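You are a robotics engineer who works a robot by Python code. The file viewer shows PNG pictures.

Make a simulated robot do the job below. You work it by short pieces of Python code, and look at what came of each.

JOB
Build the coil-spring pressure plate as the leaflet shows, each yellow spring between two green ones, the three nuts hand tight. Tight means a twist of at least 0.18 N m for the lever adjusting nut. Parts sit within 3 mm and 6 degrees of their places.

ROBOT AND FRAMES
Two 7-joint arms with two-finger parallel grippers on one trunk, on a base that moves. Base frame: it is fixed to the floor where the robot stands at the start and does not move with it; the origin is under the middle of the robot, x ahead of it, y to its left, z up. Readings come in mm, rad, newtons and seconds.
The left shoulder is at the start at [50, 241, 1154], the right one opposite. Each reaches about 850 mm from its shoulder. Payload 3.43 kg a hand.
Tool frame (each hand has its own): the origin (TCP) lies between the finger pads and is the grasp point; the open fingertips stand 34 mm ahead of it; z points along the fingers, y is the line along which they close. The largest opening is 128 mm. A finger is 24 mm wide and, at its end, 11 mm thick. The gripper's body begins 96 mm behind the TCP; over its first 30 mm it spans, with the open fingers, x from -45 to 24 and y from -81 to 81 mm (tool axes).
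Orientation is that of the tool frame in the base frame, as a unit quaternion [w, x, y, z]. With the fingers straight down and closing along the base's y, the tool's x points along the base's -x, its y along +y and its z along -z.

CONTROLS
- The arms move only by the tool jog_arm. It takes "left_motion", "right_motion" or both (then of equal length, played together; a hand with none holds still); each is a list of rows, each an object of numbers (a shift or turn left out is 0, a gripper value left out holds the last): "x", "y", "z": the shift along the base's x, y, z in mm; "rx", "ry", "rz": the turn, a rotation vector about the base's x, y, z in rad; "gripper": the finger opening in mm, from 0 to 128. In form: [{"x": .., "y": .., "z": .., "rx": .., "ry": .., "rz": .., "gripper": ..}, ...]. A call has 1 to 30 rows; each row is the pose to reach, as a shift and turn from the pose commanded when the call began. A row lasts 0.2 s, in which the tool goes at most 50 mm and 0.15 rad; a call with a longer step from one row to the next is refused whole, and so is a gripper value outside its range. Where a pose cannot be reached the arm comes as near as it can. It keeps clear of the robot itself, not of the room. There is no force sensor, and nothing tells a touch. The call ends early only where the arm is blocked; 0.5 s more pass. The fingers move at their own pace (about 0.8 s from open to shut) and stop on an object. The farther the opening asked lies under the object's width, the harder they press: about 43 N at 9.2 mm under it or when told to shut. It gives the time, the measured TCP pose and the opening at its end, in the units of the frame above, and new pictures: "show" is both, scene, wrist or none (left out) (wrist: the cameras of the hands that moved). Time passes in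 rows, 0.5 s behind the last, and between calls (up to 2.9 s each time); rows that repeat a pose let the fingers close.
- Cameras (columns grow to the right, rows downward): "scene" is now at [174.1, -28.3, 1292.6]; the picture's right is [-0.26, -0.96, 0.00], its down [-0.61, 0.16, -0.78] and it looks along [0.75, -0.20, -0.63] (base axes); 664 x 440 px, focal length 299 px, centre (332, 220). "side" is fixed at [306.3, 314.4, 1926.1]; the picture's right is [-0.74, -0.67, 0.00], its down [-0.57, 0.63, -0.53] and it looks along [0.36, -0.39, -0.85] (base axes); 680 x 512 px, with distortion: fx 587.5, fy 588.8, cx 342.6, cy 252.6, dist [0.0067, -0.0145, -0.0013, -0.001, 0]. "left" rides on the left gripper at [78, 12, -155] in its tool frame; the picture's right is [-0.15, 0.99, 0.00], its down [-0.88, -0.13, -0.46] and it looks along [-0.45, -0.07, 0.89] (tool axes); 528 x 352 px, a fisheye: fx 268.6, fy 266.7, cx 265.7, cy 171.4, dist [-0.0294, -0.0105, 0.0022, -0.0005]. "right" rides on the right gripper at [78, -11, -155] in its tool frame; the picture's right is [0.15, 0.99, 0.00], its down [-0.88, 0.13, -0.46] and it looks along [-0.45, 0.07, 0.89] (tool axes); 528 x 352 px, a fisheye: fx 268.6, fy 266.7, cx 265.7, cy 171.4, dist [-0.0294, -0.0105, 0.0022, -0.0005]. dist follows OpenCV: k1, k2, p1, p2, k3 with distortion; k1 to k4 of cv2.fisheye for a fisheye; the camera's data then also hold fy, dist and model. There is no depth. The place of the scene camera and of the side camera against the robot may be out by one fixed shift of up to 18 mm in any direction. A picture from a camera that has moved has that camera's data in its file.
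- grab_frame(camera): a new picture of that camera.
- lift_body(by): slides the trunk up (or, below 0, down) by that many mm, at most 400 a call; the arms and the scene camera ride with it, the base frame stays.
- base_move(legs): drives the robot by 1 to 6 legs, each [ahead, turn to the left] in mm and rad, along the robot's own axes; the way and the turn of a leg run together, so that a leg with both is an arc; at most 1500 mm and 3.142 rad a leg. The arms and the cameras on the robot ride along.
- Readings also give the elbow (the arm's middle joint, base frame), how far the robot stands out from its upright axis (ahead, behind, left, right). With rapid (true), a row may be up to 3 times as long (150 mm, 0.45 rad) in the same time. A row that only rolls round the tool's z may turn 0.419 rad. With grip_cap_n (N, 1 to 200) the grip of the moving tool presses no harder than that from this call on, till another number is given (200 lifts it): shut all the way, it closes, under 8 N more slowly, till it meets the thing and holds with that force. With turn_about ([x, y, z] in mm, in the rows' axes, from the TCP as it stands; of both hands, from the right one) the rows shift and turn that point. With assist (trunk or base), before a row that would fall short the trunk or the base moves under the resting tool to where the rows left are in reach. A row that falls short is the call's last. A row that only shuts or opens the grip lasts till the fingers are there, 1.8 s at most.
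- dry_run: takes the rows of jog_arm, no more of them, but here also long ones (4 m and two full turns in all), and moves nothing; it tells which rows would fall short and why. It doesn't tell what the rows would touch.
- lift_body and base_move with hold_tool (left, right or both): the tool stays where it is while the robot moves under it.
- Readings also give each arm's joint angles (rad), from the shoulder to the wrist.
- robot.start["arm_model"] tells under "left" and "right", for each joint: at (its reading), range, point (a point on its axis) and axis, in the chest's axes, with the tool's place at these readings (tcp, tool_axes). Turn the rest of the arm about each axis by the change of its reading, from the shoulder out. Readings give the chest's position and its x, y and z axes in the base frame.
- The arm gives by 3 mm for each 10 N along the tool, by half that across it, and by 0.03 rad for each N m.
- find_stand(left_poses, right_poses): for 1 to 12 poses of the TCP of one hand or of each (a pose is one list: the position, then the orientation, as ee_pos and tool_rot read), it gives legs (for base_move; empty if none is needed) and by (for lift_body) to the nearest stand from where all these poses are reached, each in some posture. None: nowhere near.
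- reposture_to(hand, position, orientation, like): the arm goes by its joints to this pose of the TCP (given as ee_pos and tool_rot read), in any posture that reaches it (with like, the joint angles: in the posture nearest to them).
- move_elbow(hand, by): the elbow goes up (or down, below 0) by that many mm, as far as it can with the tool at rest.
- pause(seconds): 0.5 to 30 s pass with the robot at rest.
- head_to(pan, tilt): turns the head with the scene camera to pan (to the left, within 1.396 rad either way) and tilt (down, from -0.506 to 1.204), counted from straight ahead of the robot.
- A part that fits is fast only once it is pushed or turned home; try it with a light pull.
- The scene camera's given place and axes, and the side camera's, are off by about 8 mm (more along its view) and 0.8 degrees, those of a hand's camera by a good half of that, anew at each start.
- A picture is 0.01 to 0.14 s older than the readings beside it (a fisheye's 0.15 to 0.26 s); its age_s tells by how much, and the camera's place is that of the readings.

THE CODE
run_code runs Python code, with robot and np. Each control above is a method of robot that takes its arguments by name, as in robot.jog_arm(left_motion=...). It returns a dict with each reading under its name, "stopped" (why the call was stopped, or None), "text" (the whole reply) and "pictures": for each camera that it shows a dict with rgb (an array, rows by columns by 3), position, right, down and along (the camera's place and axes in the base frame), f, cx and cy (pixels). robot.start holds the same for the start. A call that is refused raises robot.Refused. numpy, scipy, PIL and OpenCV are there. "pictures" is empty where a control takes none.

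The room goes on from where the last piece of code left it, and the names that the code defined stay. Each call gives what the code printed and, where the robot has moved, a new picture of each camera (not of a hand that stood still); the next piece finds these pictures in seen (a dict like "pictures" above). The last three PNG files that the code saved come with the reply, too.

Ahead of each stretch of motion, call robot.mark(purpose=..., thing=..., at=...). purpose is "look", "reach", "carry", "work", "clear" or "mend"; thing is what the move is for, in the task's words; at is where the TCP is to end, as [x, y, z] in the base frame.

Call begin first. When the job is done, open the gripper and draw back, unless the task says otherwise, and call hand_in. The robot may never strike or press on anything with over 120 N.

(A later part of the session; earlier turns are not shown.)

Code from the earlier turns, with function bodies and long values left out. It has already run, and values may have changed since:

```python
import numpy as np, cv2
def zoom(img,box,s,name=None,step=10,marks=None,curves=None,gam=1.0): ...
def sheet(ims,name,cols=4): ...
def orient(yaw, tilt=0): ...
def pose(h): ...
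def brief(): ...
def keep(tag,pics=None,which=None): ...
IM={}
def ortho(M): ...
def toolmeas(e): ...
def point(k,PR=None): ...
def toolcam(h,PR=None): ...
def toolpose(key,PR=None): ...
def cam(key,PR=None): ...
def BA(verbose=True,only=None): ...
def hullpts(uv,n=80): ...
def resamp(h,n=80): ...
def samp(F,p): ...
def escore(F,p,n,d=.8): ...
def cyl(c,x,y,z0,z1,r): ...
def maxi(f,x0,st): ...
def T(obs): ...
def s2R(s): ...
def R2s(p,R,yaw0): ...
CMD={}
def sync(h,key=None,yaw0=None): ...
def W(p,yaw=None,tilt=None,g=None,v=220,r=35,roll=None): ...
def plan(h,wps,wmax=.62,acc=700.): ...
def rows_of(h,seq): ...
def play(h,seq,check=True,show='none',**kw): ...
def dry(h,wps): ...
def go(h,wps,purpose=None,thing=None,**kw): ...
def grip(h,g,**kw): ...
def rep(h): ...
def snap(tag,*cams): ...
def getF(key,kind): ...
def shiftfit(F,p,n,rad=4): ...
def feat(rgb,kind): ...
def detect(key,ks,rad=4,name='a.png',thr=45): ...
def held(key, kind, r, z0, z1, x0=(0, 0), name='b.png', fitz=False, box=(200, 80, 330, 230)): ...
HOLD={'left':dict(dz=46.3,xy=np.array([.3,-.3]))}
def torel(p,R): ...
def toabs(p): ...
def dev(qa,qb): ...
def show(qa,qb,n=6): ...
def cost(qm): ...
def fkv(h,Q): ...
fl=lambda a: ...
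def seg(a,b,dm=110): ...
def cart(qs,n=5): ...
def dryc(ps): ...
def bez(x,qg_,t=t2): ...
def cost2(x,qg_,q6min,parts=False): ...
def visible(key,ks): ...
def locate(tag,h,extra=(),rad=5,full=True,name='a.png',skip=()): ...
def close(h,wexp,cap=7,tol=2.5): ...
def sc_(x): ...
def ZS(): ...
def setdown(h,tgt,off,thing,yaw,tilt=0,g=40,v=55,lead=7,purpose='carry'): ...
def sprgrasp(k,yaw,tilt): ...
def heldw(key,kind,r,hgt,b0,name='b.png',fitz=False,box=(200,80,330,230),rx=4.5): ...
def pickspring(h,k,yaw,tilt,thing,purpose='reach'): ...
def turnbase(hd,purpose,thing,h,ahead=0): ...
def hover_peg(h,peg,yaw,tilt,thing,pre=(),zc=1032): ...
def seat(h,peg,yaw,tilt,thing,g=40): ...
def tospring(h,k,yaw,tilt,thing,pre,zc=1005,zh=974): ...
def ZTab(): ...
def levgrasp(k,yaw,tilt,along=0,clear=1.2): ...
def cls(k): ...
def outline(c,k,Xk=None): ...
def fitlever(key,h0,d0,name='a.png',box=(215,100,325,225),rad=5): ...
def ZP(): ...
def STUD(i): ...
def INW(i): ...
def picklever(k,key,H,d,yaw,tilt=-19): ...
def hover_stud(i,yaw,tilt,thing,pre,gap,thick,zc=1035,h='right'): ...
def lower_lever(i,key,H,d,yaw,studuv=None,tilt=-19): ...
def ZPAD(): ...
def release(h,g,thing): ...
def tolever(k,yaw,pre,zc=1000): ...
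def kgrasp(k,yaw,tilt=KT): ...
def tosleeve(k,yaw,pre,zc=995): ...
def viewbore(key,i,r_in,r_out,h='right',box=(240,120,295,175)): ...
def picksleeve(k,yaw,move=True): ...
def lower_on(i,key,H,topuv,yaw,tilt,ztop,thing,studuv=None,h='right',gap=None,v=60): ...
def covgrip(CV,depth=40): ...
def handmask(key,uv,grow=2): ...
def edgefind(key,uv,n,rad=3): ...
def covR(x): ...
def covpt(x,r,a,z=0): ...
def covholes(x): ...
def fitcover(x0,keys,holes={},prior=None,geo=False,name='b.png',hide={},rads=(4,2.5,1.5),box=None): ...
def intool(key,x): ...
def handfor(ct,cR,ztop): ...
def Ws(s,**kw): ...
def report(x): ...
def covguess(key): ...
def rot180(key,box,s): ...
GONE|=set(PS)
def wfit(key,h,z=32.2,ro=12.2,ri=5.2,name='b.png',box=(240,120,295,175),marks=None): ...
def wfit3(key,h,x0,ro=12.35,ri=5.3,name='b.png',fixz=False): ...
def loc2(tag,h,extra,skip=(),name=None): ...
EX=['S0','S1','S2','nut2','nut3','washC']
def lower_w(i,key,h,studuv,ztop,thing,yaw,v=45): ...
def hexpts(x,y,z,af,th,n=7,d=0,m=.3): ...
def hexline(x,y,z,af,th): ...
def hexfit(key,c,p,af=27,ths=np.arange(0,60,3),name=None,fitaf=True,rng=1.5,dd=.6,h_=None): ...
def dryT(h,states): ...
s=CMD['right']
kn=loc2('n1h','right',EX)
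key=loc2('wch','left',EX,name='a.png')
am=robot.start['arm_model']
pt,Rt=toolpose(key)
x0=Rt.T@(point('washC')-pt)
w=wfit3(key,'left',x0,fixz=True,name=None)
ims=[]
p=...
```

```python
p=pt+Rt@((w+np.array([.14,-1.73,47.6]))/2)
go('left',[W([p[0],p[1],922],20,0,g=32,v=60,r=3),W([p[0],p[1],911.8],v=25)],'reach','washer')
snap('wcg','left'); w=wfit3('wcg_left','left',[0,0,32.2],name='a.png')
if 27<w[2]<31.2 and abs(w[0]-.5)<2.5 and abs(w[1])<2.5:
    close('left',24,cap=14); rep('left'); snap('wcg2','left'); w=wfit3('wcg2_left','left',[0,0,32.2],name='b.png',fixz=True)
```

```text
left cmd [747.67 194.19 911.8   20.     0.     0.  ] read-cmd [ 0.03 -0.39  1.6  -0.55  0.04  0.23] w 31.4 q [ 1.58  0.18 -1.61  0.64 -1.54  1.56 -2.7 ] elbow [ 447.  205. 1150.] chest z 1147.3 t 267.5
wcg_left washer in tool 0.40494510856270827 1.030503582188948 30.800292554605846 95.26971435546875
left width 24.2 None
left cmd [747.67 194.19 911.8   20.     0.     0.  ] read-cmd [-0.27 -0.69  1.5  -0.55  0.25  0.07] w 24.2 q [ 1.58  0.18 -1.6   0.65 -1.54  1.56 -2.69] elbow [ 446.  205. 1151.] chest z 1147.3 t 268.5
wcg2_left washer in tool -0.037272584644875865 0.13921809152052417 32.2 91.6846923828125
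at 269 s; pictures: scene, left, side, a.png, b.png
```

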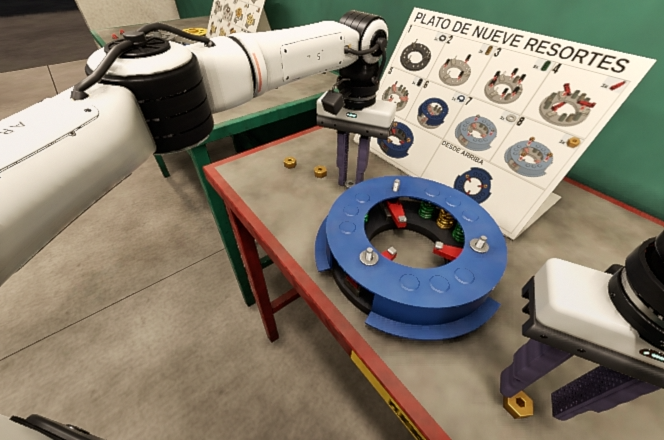

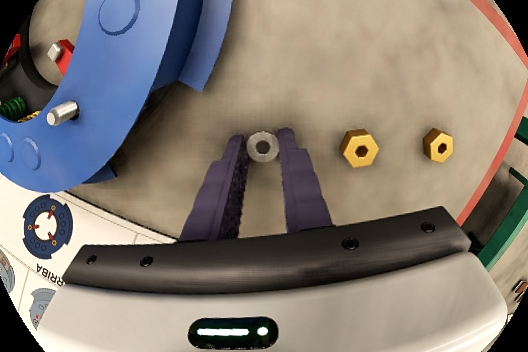

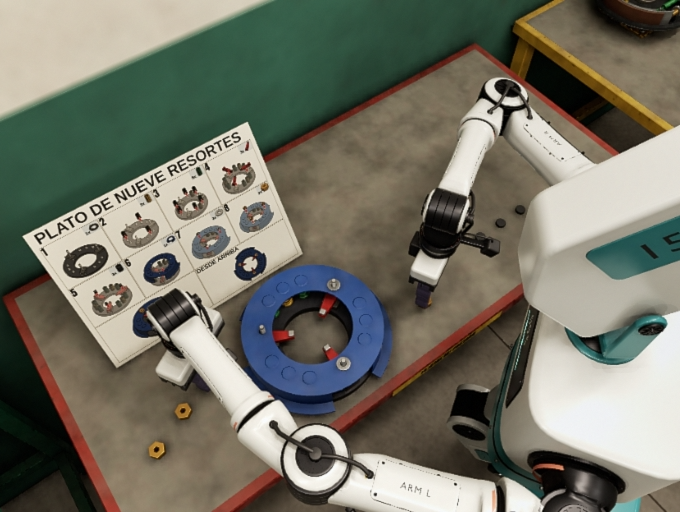

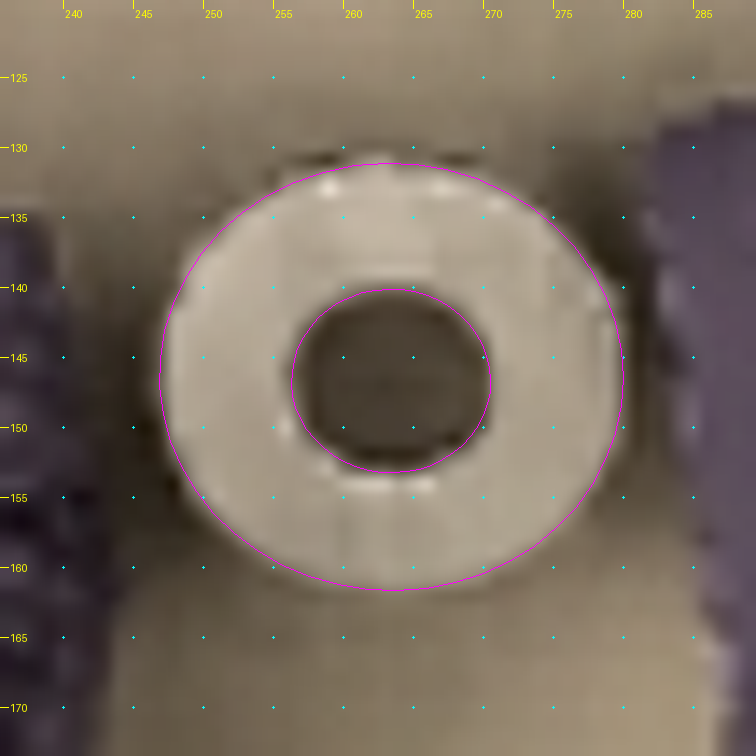

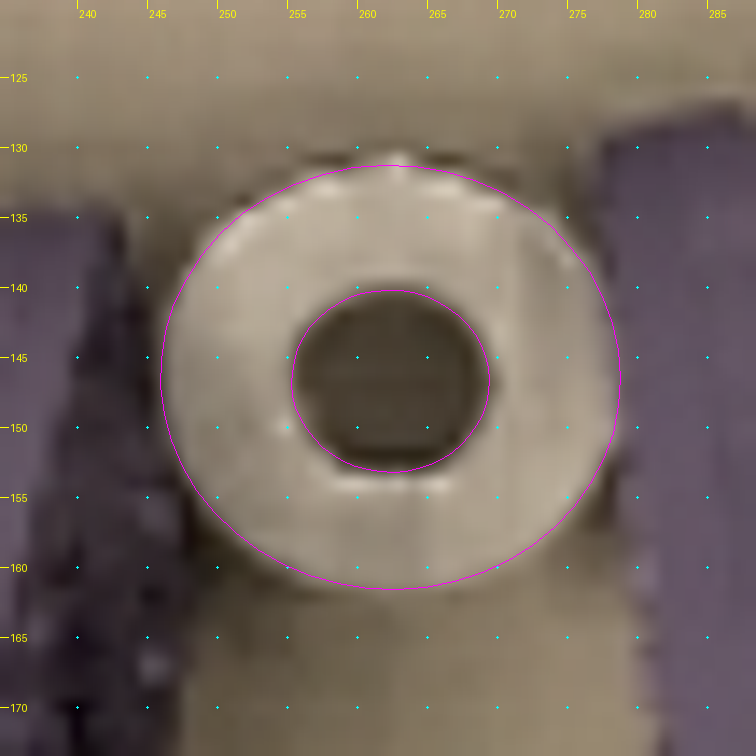

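```python
HOLD['left']=dict(off=w); GONE.add('washC')
s=CMD['left']; S=STUD(2); ph=S+[0,0,5.5+2]-orient(20,0)@w
go('left',[W([s[0],s[1],s[2]+8],v=50,r=4),W([s[0],s[1]-3,1000],20,0,v=180,r=35),W([ph[0]+3,ph[1]+12,ph[2]+16],r=15,v=180),W(ph,v=70)],'carry','washer')
key=loc2('w2h','left',EX,skip=['S2'],name='a.png')
H=viewbore(key,2,5.2,12.2,h='left',box=(235,120,290,175)); wfit3(key,'left',w,name=None,fixz=True)
```

```text
left cmd [ 715.85   75.81 1005.48   20.      0.      0.  ] read-cmd [ 0.35 -1.41  1.62 -0.42  0.25  0.07] w 24.2 q [ 1.74  0.16 -1.54  1.01 -1.47  1.71 -2.3 ] elbow [ 446.  200. 1201.] chest z 1147.3 t 270.3
w2h_left {'nut2': ([-2.5, -1.8], 122), 'nut3': ([-2.0, -1.7], 137)}
w2h_left {'S1': ([-1.0, 1.1], 51), 'nut2': ([-0.2, -0.1], 122), 'nut3': ([-0.0, -0.1], 137)}
seen-cmd [ 0.09  1.51  3.05 -0.58  0.25  0.19] bad {}
top-stud [ 0.18  1.66 10.55] stud px [260.55 141.27] top px [262.38 146.79]
w2h_left washer in tool -0.11494294994153961 0.18440885310134789 32.2 89.80901336669922
at 270 s; pictures: scene, left, side, a.png, b.png
```

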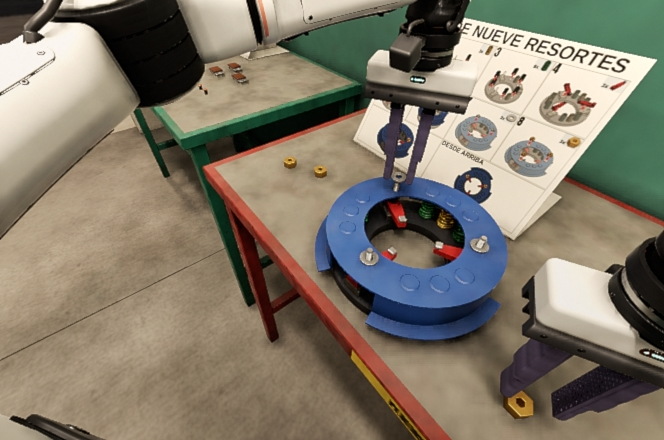

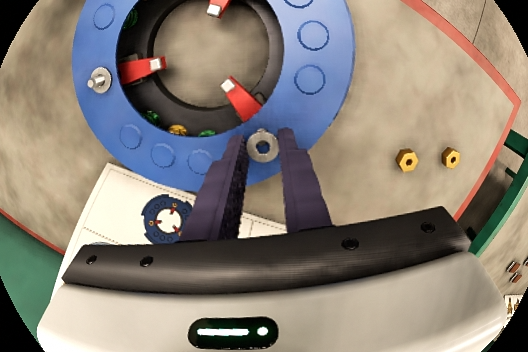

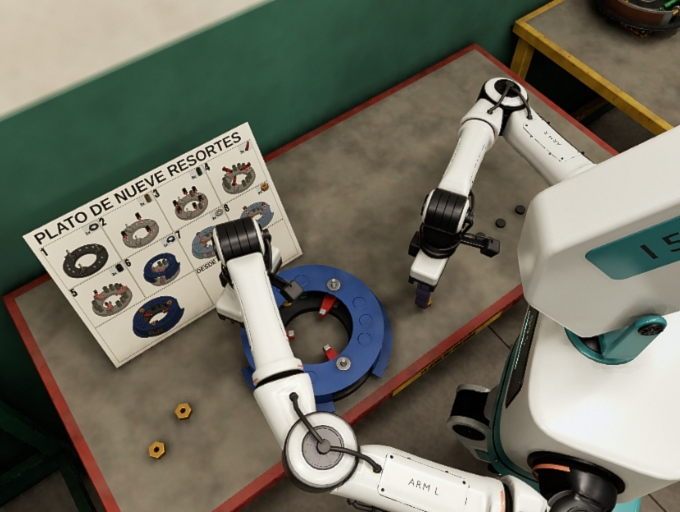

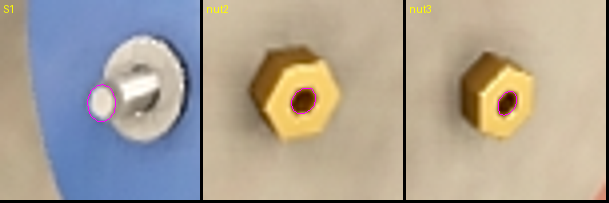

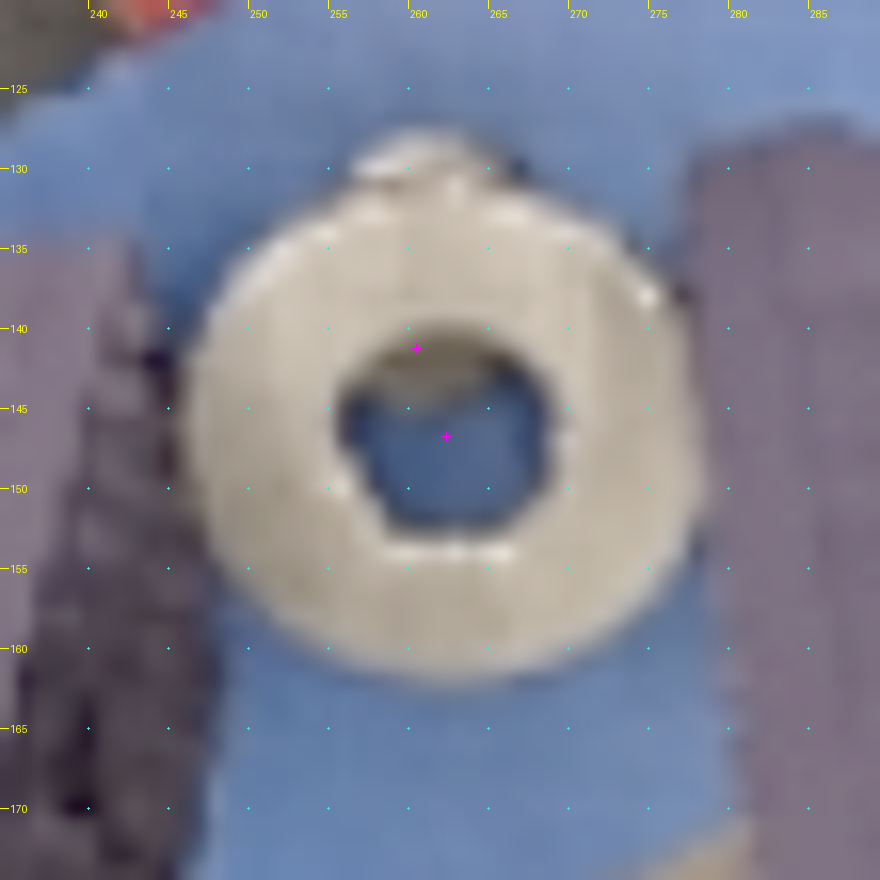

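```python
k=lower_w(2,key,'left',(260.6,141.2),951.3,'washer',20,v=35)
snap('w2l','scene'); c=cam('w2l_scene'); u,v=c.proj(STUD(2)); zoom(IM['w2l_scene']['p']['rgb'],(int(u)-25,int(v)-25,int(u)+25,int(v)+25),14,'b.png',step=0)
```

```text
stud seen [715.77  75.98 965.78] shift [-0.25 -1.63]
left cmd [715.78  75.84 983.5   20.     0.     0.  ] read-cmd [ 0.72 -0.64 -1.7  -0.08 -0.45  0.08] w 24.2 q [ 1.7   0.16 -1.55  1.02 -1.48  1.68 -2.29] elbow [ 448.  202. 1184.] chest z 1146.9 t 271.6
lo2_109_left {'nut2': ([-1.9, -1.3], 126), 'nut3': ([-1.7, -1.1], 145)}
lo2_109_left {'S1': ([1.2, 1.0], 59), 'nut2': ([-0.1, -0.1], 126), 'nut3': ([-0.2, -0.0], 145)}
seen-cmd [ 0.79 -0.65  1.69 -0.04 -0.36  0.12] bad {}
top by hand - place [ 0.58 -0.66  1.69]
at 272 s; pictures: scene, left, side, c.png, b.png
```

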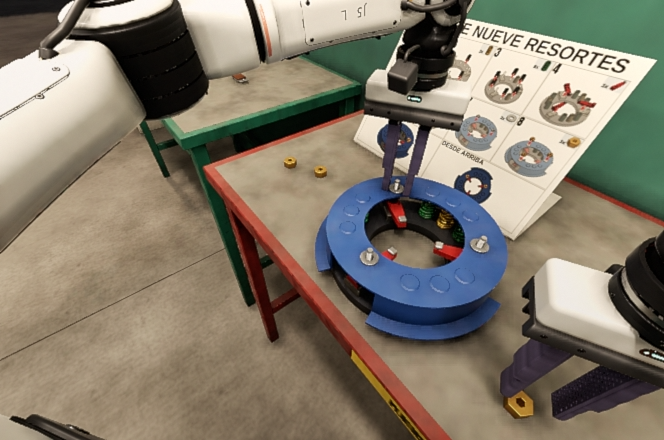

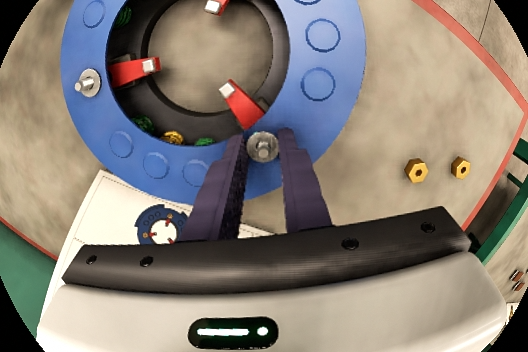

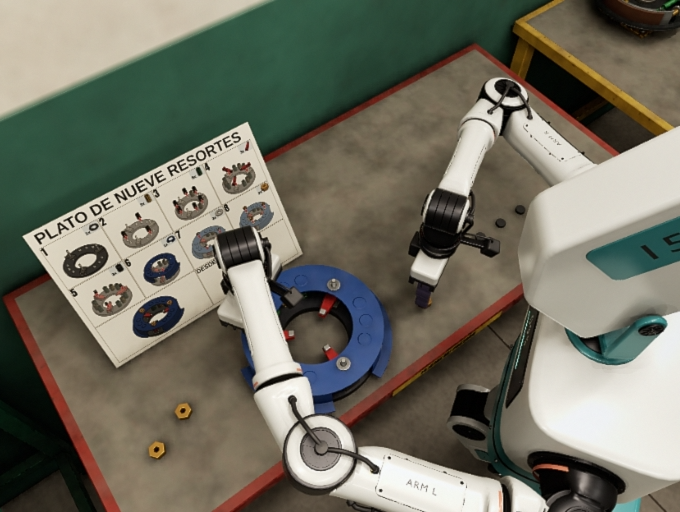

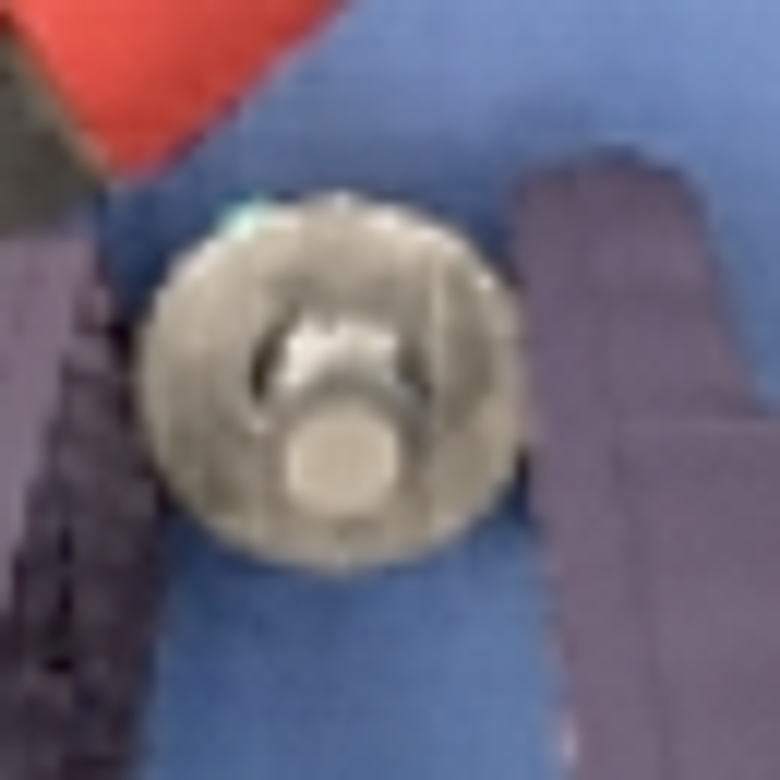

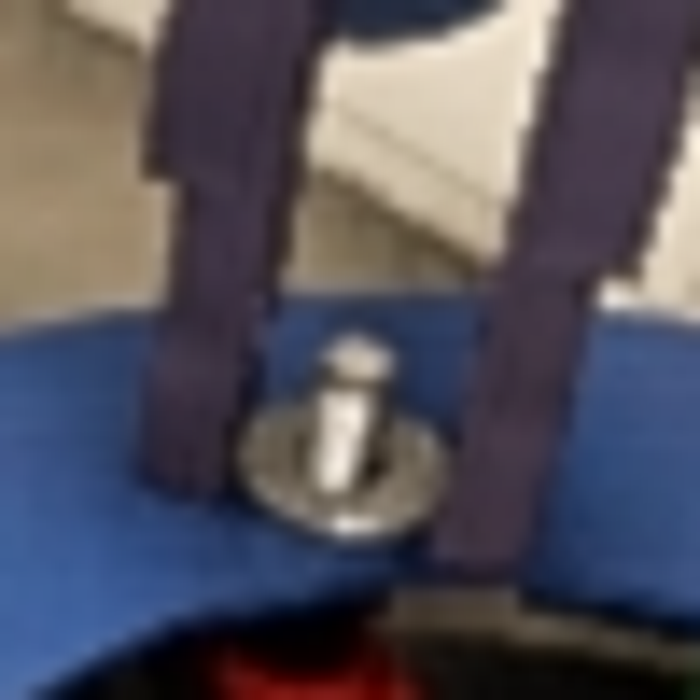

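```python
release('left',38,'washer')
snap('w2r','left'); wfit3('w2r_left','left',[0,0,34],name='c.png',fixz=True)
s=CMD['left']; p=point('nut2')
go('left',[W([s[0],s[1],1020],v=140,r=18),W([p[0]-2,p[1]-30,1008],92,0,r=45),W([p[0],p[1],950],112.4,0,v=150)],'reach','nut')
kn2=loc2('n2h','left',EX); v,_=hexfit(kn2,cam(kn2),point('nut2'),af=24.7,name='b.png',h_=-12.8)
kn=loc2('n1h2','right',EX); v1,_=hexfit(kn,cam(kn),point('nut1'),af=24.7,h_=-12.8)
```

```text
left width 37.7 None
w2r_left washer in tool 0.15556077211293656 3.9248734079520977 34 52.750179290771484
left cmd [732.55 264.45 950.   112.4    0.     0.  ] read-cmd [-0.15 -2.55 -2.9   0.19  0.03 -0.25] w 38.3 q [ 1.64  0.27 -1.61  0.58 -1.52  1.61 -1.22] elbow [ 435.  229. 1168.] chest z 1149.2 t 275.9
n2h_left {'nut2': ([-0.1, -0.2], 124), 'nut3': ([-0.4, 0.5], 155)}
n2h_left {'nut2': ([0.1, -0.2], 125), 'nut3': ([-0.2, 0.3], 155)}
seen-cmd [-0.18 -2.87 -3.88  0.25  0.07 -0.19] bad {}
n2h_left hex [732.55 264.45  21.    24.7 ] 110
n1h2_right {'disk1': ([-0.9, 0.6], 59), 'disk2': ([-0.8, 0.5], 63), 'nut1': ([-0.7, 0.5], 71)}
n1h2_right {'disk1': ([-0.0, 0.1], 59), 'disk2': ([-0.0, -0.1], 63), 'nut1': ([-0.0, -0.0], 71)}
seen-cmd [ 0.41 -0.05  0.56 -0.08 -0.03  0.01] bad {}
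n1h2_right hex [ 551.05 -199.09   46.16   25.09] 77
at 276 s; pictures: scene, left, side, c.png, b.png
```

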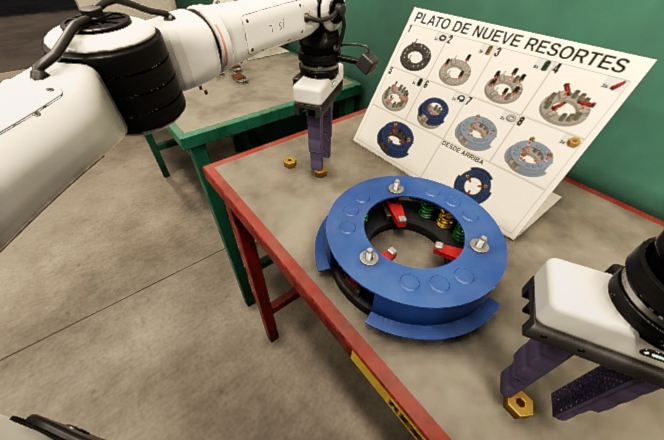

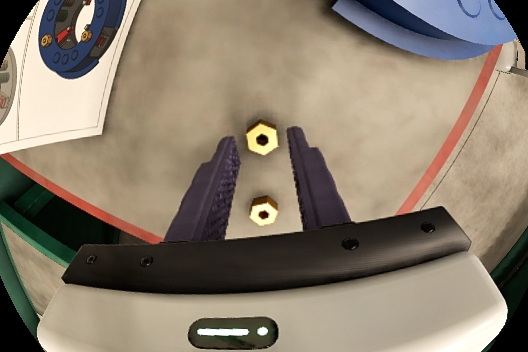

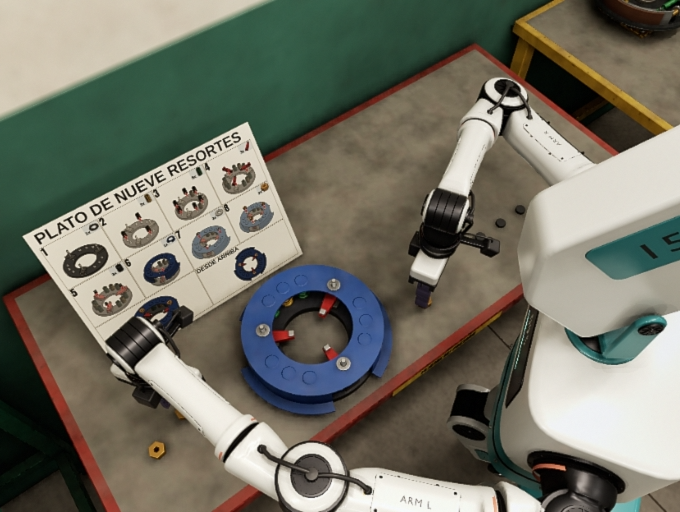

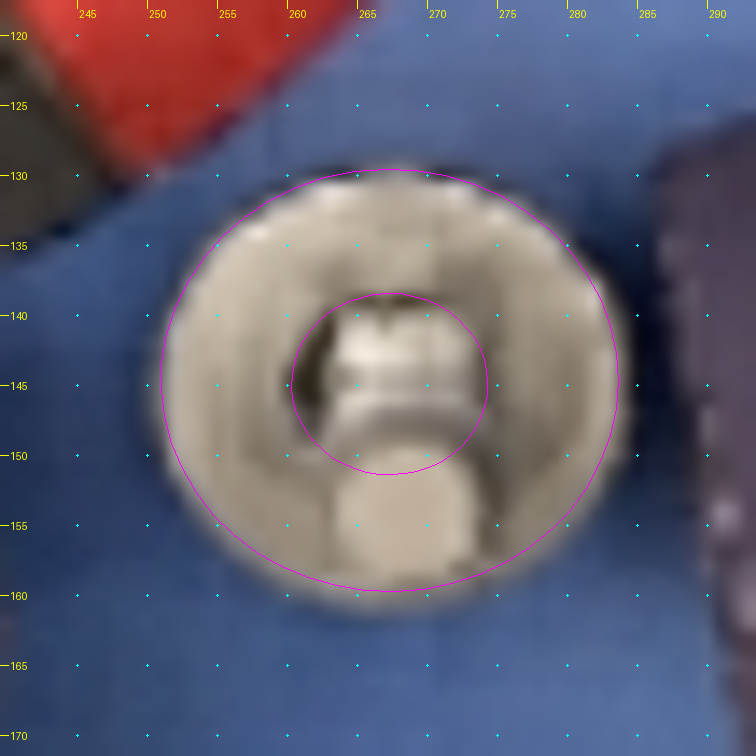

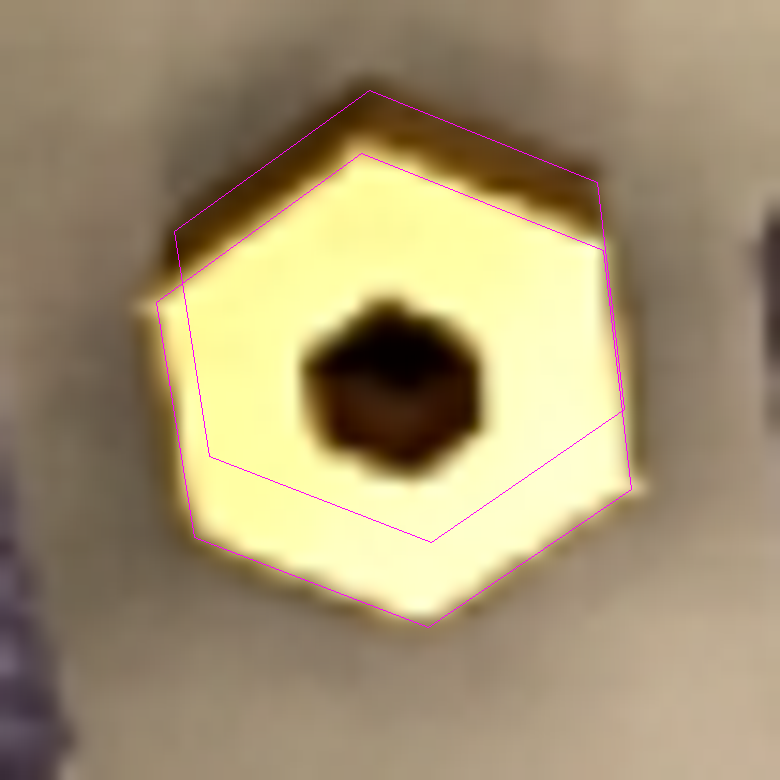

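```python
for k_ in ('w2h_left','lo2_109_left','w2r_left'): print(k_,np.round(IM[k_]['p']['position'],2),np.round(IM[k_]['p']['along'],4),IM[k_]['p'].get('age_s'))
snap('n1','side','scene')
def shiftab(A,B,box):
    a=cv2.cvtColor(A,cv2.COLOR_RGB2GRAY).astype(np.float32)[box[1]:box[3],box[0]:box[2]]; b=cv2.cvtColor(B,cv2.COLOR_RGB2GRAY).astype(np.float32)[box[1]:box[3],box[0]:box[2]]
    M=np.eye(2,3,dtype=np.float32); cc,M=cv2.findTransformECC(a,b,M,cv2.MOTION_TRANSLATION,(3,100,1e-5),None,1); return M[:,2].round(2).tolist(),round(cc,3)
A=IM['n0_side']['p']['rgb']; B=IM['n1_side']['p']['rgb']
for nm,box in (('lever0',(318,340,338,362)),('lever1',(314,293,340,320)),('lever2',(274,326,298,345)),('dimples',(262,352,322,390)),('dimples2',(350,293,378,348)),('leaflet',(200,190,290,260))): print(nm,shiftab(A,B,box))
for nm,box in (('nut2',(395,150,440,190)),('nut3',(440,150,480,190)),('dimple',(298,64,340,104)),('S1',(70,65,108,100)),('lever',(120,52,165,82))): print(nm,shiftab(IM['lo2_109_left']['p']['rgb'],IM['w2r_left']['p']['rgb'],box))
zoom(B,(230,255,405,425),5,'a.png',step=0)
```

```text
w2h_left [ 637.5   58.1 1162.2] [ 0.45  0.09 -0.89] 0.211
lo2_109_left [ 641.4   57.7 1139. ] [ 0.44  0.09 -0.89] 0.215
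w2r_left [ 641.9   56.6 1138.2] [ 0.45  0.09 -0.89] 0.217
lever0 ([0.009999999776482582, -0.07999999821186066], 0.98)
lever1 ([-0.0, -0.009999999776482582], 0.997)
lever2 ([0.019999999552965164, 0.0], 0.996)
dimples ([-0.05000000074505806, 0.05999999865889549], 0.979)
dimples2 ([-0.07999999821186066, -0.0], 0.971)
leaflet ([-0.009999999776482582, 0.019999999552965164], 0.999)
nut2 ([4.309999942779541, 0.4000000059604645], 0.918)
nut3 ([3.7899999618530273, 0.3400000035762787], 0.962)
dimple ([6.28000020980835, 0.10000000149011612], 0.917)
S1 ([0.9900000095367432, -0.6899999976158142], 0.961)
lever ([2.1700000762939453, -1.1200000047683716], 0.987)
at 276 s; pictures: a.png
```

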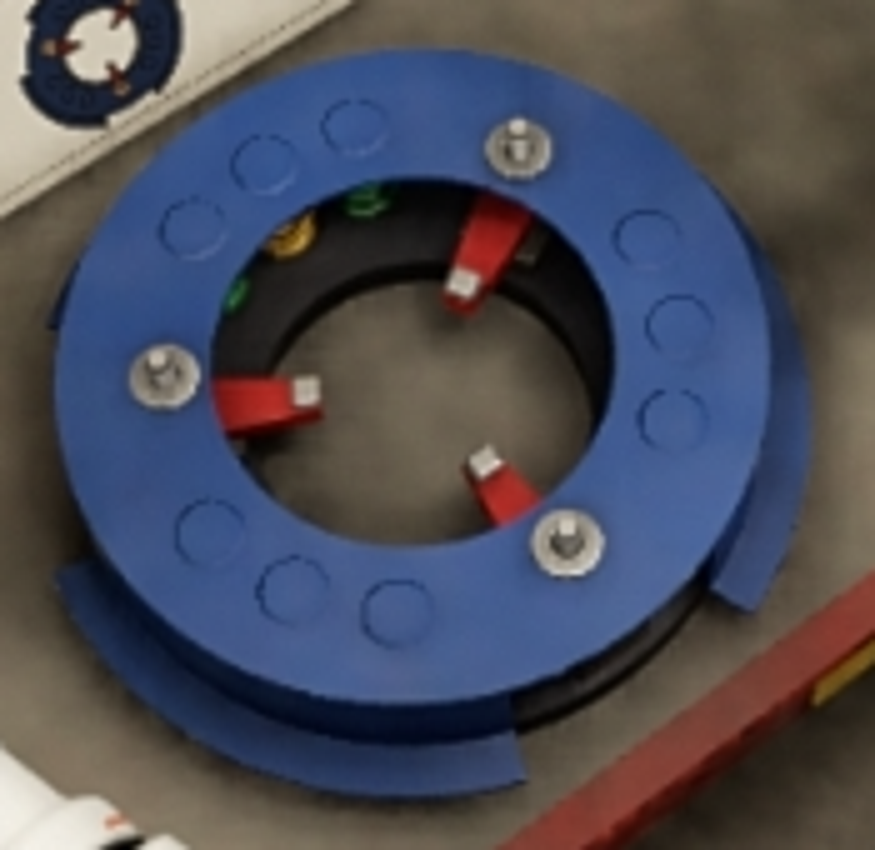

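```python
go('right',[W([v1[0],v1[1],930],16.2,0,g=34,v=80,r=3),W([v1[0],v1[1],915.8],v=40)],'reach','nut')
kg=loc2('n1g','right',EX); pt,Rt=toolpose(kg); x0=Rt.T@(point('nut1')-pt); print(x0)
v,_=hexfit(kg,toolcam('right'),x0,af=24.8,name='a.png',h_=12.8)
if abs(v[0])<1.0 and abs(v[1])<2.5:
    close('right',24.7,cap=15); rep('right'); snap('n1g2','right'); v,_=hexfit('n1g2_right',toolcam('right'),[0,0,x0[2]],af=24.8,name='b.png',h_=12.8)
```

```text
right cmd [ 551.05 -199.09  915.8    16.2     0.      0.  ] read-cmd [-0.15 -0.41 -0.8  -0.21  0.29 -0.39] w 38.0 q [ 1.49  0.74 -1.48  2.31 -1.59  1.64 -1.5 ] elbow [ 635. -484. 1128.] chest z 1148.8 t 277.5
n1g_right {'disk1': ([-0.9, 0.8], 56), 'nut1': ([-0.0, 1.1], 55)}
n1g_right {'disk1': ([-0.1, -0.0], 56), 'nut1': ([0.1, -0.0], 55)}
seen-cmd [ 0.39 -0.75 -1.91 -0.12  0.26 -0.32] bad {}
[ 0.2   0.77 22.3 ]
n1g_right hex [ 0.16  0.97 29.03 25.31] 91
right width 28.4 None
Traceback (most recent call last):
  File "code109", line 5, in <module>
    close('right',24.7,cap=15); rep('right'); snap('n1g2','right'); v,_=hexfit('n1g2_right',toolcam('right'),[0,0,x0[2]],af=24.8,name='b.png',h_=12.8)
    ~~~~~^^^^^^^^^^^^^^^^^^^^^
  File "code37", line 12, in close
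    if abs(ST[h+'_width']-wexp)>tol: raise RuntimeError('width %s'%ST[h+'_width'])
                                     ^^^^^^^^^^^^^^^^^^^^^^^^^^^^^^^^^^^^^^^^^^^^^
RuntimeError: width 28.4
at 279 s; pictures: scene, right, side, a.png
```

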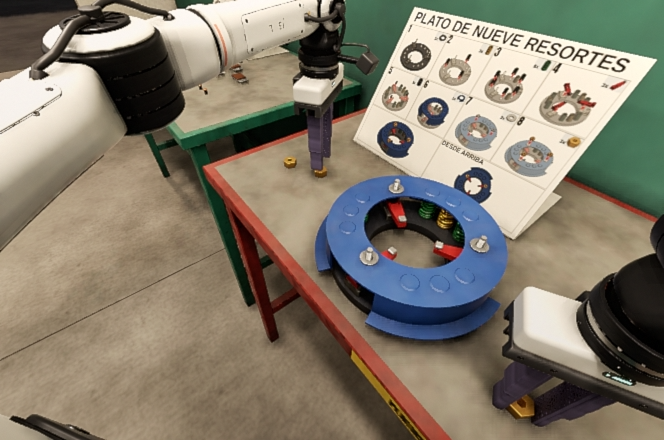

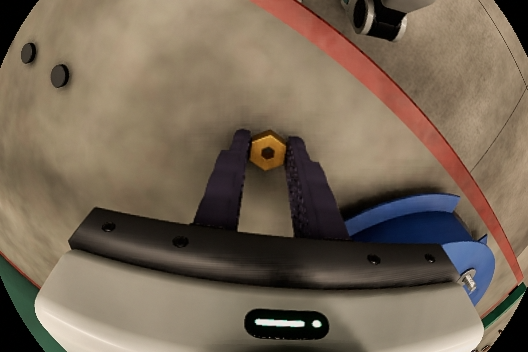

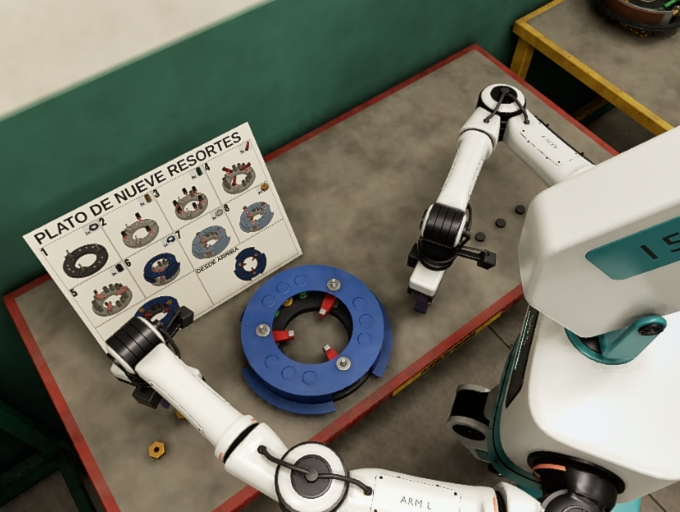

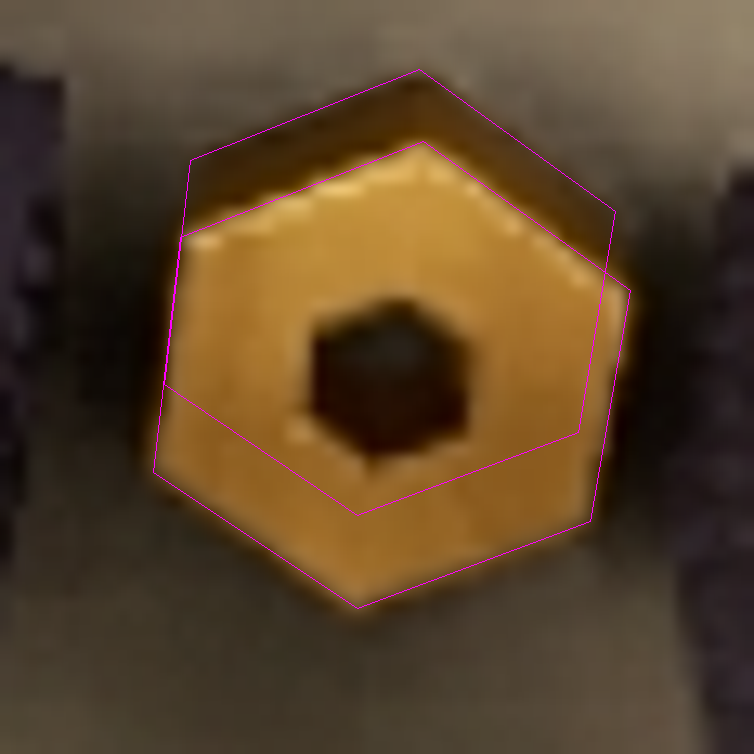

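```python
r=robot.grab_frame(camera='right'); print(r['text'][:900])
snap('n1g2','right','scene'); v,_=hexfit('n1g2_right',toolcam('right'),[0,0,x0[2]],af=25,h_=12.8)
zoom(IM['n1g2_right']['p']['rgb'],(230,115,305,185),12,'b.png',gam=.6,step=5)
c=cam('n1g2_scene'); u,v_=c.proj(point('nut1')); zoom(IM['n1g2_scene']['p']['rgb'],(int(u)-35,int(v_)-35,int(u)+35,int(v_)+35),10,'c.png',step=0,gam=.7)
```

```text
taken
n1g2_right hex [ 0.18  0.25 30.61 25.2 ] 80
at 279 s; pictures: b.png, c.png
```

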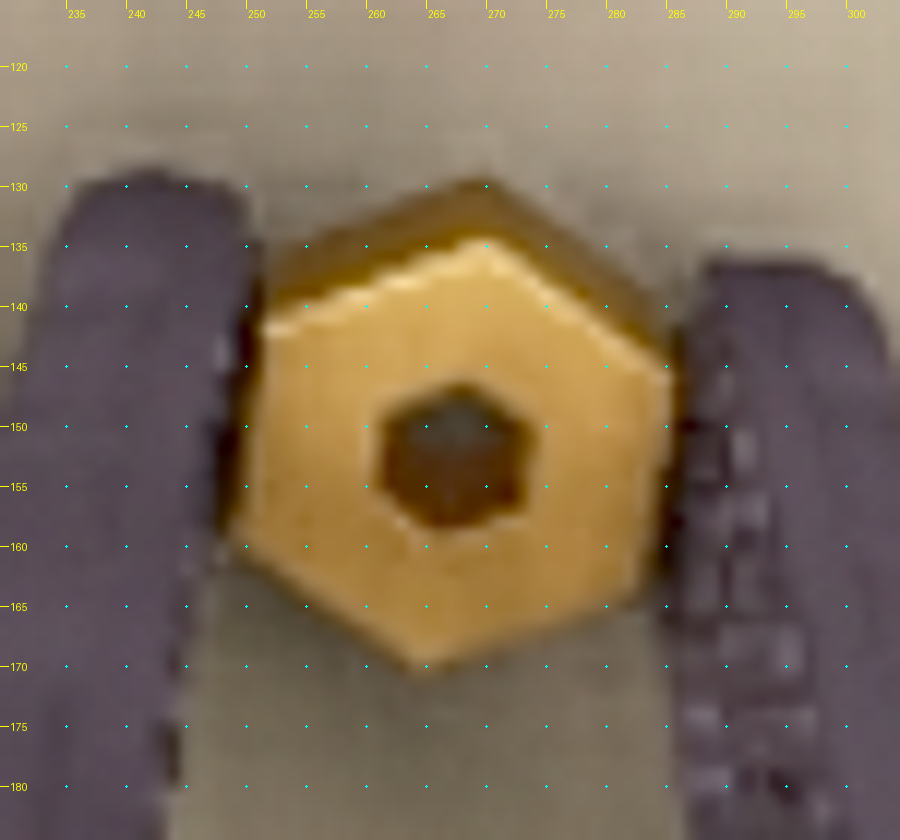

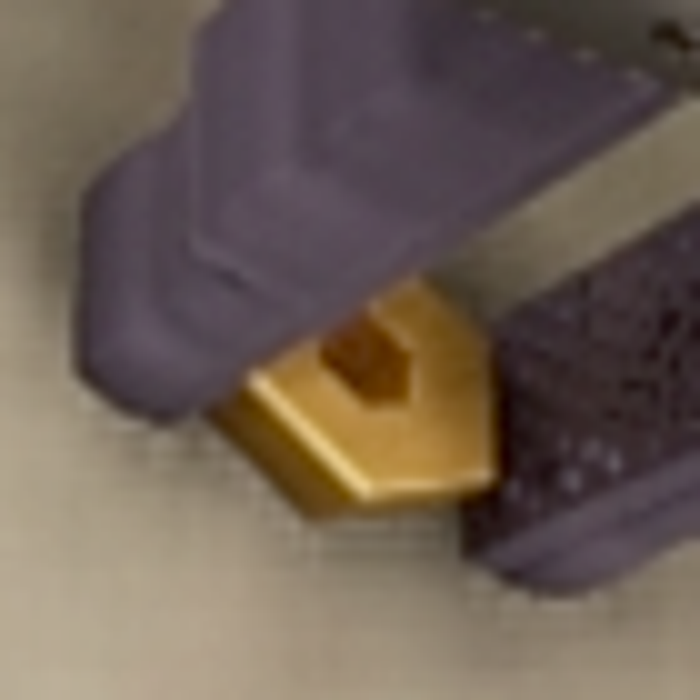

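```python
s=CMD['right']; S=STUD(1)
robot.mark(purpose='carry',thing='nut',at=fl([S[0],S[1],1006]))
go('right',[W([s[0],s[1],s[2]+22],v=70)])
snap('n1l','right'); v,_=hexfit('n1l_right',toolcam('right'),[0,0,x0[2]],af=25,h_=12.8,name='b.png')
```

```text
right cmd [ 551.44 -199.83  935.89   16.08    0.26   -0.32] read-cmd [-0.34  0.43  1.21 -0.09  0.03 -0.06] w 28.4 q [ 1.54  0.74 -1.43  2.31 -1.52  1.68 -1.49] elbow [ 637. -484. 1142.] chest z 1148.7 t 279.3
n1l_right hex [ 0.32  0.18 29.47 25.12] 67
at 279 s; pictures: scene, right, side, b.png
```

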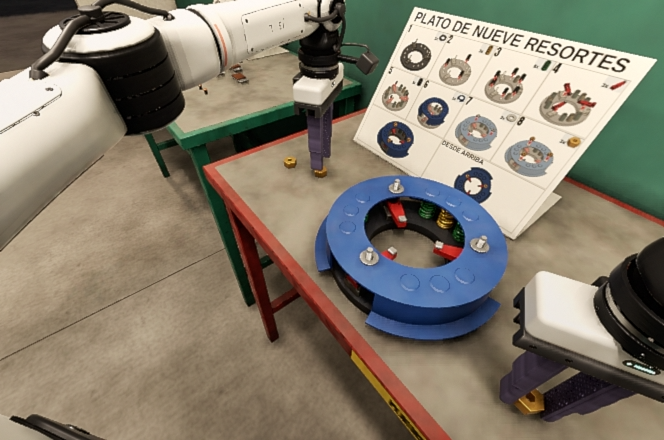

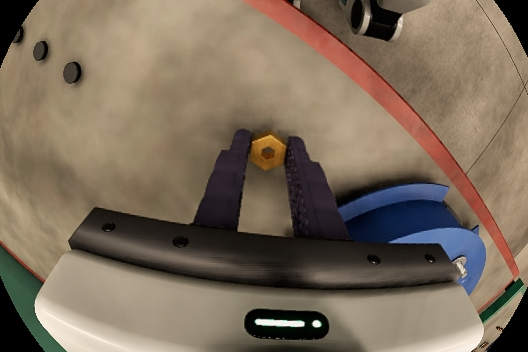

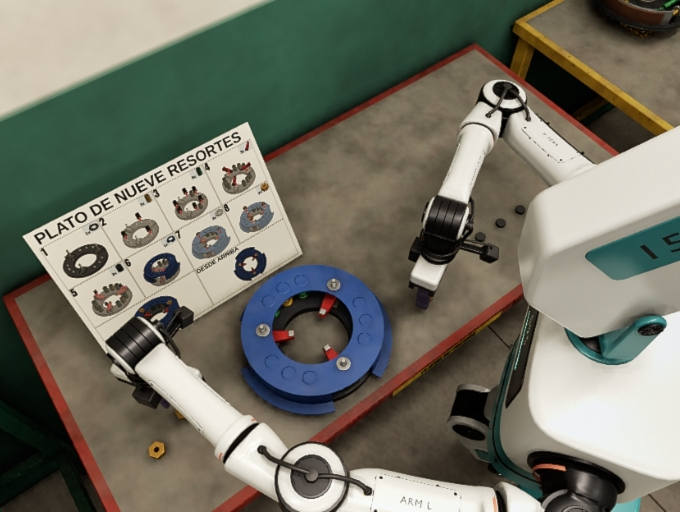

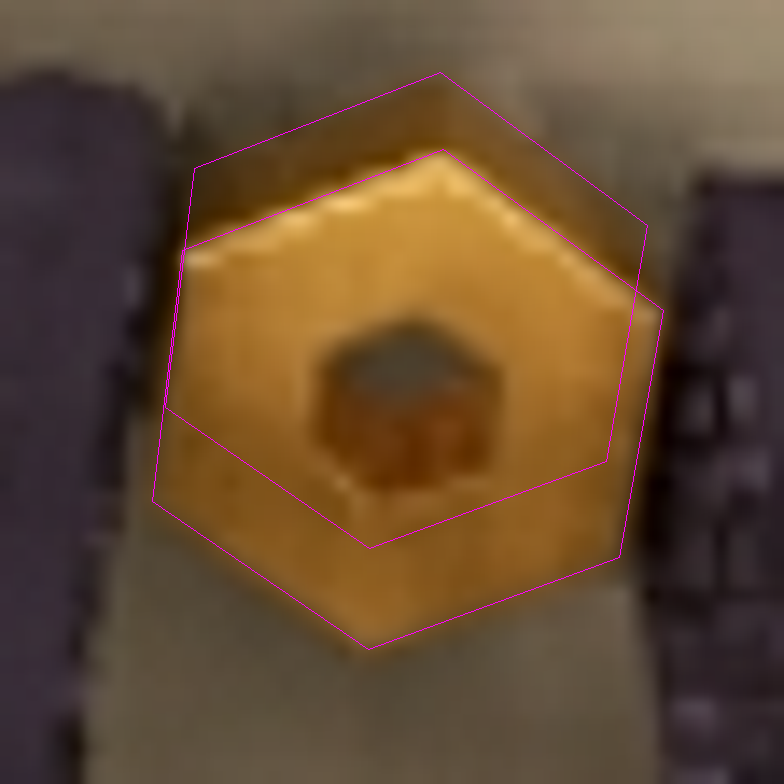

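```python
HOLD['right']=dict(off=np.array([.3,.15,22.0])); GONE.add('nut1')
def rollrows(h,dyaw,step=20,dz=0,g=None):
    n=int(np.ceil(abs(dyaw)/step)); return [dict(rz=float(np.radians(dyaw)*(i+1)/n),z=float(dz*(i+1)/n)) for i in range(n)]
s=CMD['right']; S=STUD(1); ph=S+[0,0,5+12.8]-orient(70,0)@HOLD['right']['off']
d=ph-s[:3]; y0=70-s[3]
print(robot.dry_run(right_motion=[dict(z=80.)]+[dict(x=d[0],y=d[1],z=d[2],rz=float(np.radians(y0-a))) for a in range(0,361,15)])['text'])
print(robot.dry_run(right_motion=[dict(z=80.)]+[dict(x=d[0],y=d[1],z=d[2],rz=float(np.radians(y0+a))) for a in range(-10,30,2)])['text'])
```

```text
every row is in reach
right hand would fall short: row 14, 15, 16, 17, 18, 19, 20, 21 (row 14: joint 7 at its end (1 is at the shoulder); short by 3.0 mm and 0.087 rad; another posture of the arm reaches the last pose; with assist the robot looks for a place from which the rows are in reach)
at 279 s; pictures: scene, side
```

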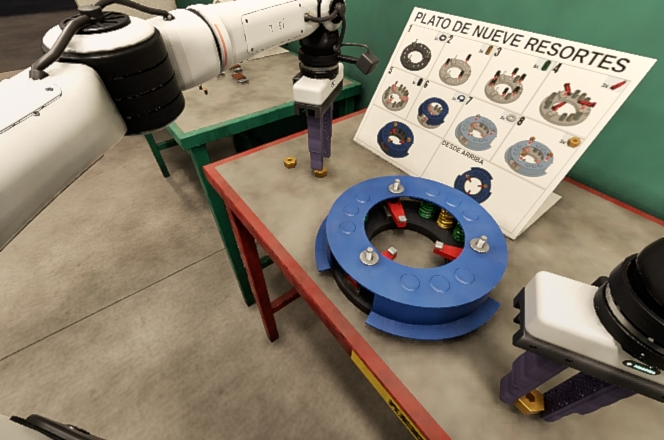

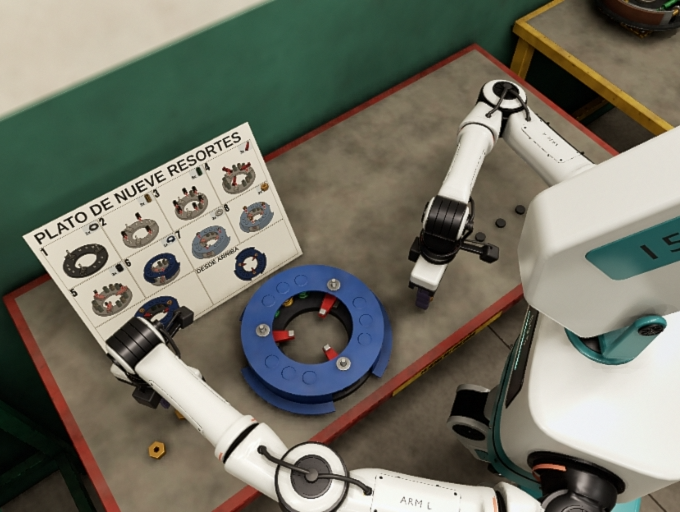

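```python
ph=S+[0,0,5+12.8]-orient(60,0)@HOLD['right']['off']
go('right',[W([s[0]+8,s[1]+4,1012],28,0,v=180,r=45),W([ph[0]-10,ph[1]-9,ph[2]+14],58,0,r=14),W(ph,60,0,v=70)],'carry','nut')
key=loc2('n1s','right',EX,skip=['S1'],name='a.png')
def nutview(key,i,h,name='b.png'):
    c=cam(key); pt,Rt=toolpose(key); H=pt+Rt@HOLD[h]['off']; S=STUD(i); b=np.linspace(0,2*np.pi,49); print('nut top - stud top',H-S)
    cv=[c.proj(np.c_[S[0]+r*np.cos(b),S[1]+r*np.sin(b),np.full(49,z)]) for r,z in((3.6,S[2]),(12.35,ZW))]
    m=c.proj(H).round().astype(int); zoom(IM[key]['p']['rgb'],(m[0]-28,m[1]-36,m[0]+28,m[1]+22),15,name,gam=.6,step=5,curves=cv)
ZW=951.0
nutview(key,1,'right'); v,_=hexfit(key,toolcam('right'),HOLD['right']['off'],af=25,h_=12.8)
snap('n1s','scene'); c=cam('n1s_scene'); u,v_=c.proj(STUD(1)); zoom(IM['n1s_scene']['p']['rgb'],(int(u)-30,int(v_)-35,int(u)+30,int(v_)+25),12,'c.png',step=0,gam=.7)
```

```text
right cmd [ 685.25  -80.18 1005.58   60.      0.      0.  ] read-cmd [-0.95  0.58  0.92  0.41 -0.14  0.21] w 28.4 q [ 1.68  0.37 -1.42  1.5  -1.48  1.77 -2.68] elbow [ 648. -370. 1180.] chest z 1145.6 t 281.4
n1s_right {}
Traceback (most recent call last):
  File "code113", line 3, in <module>
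    key=loc2('n1s','right',EX,skip=['S1'],name='a.png')
  File "code99", line 3, in loc2
    detect(key,[k for k in ks if k[0]!='S'],rad=5,name=None); BA(0,only=[key]); detect(key,ks,rad=2,name=name,thr=35); BA(0,only=[key])
                                                              ~~^^^^^^^^^^^^^^
  File "code15", line 63, in BA
    rs=[b[1](PAR) for b in blocks]; r=np.concatenate(rs); J=np.zeros((len(r),o)); i0=0
                                      ~~~~~~~~~~~~~~^^^^
ValueError: need at least one array to concatenate
at 281 s; pictures: scene, right, side
```

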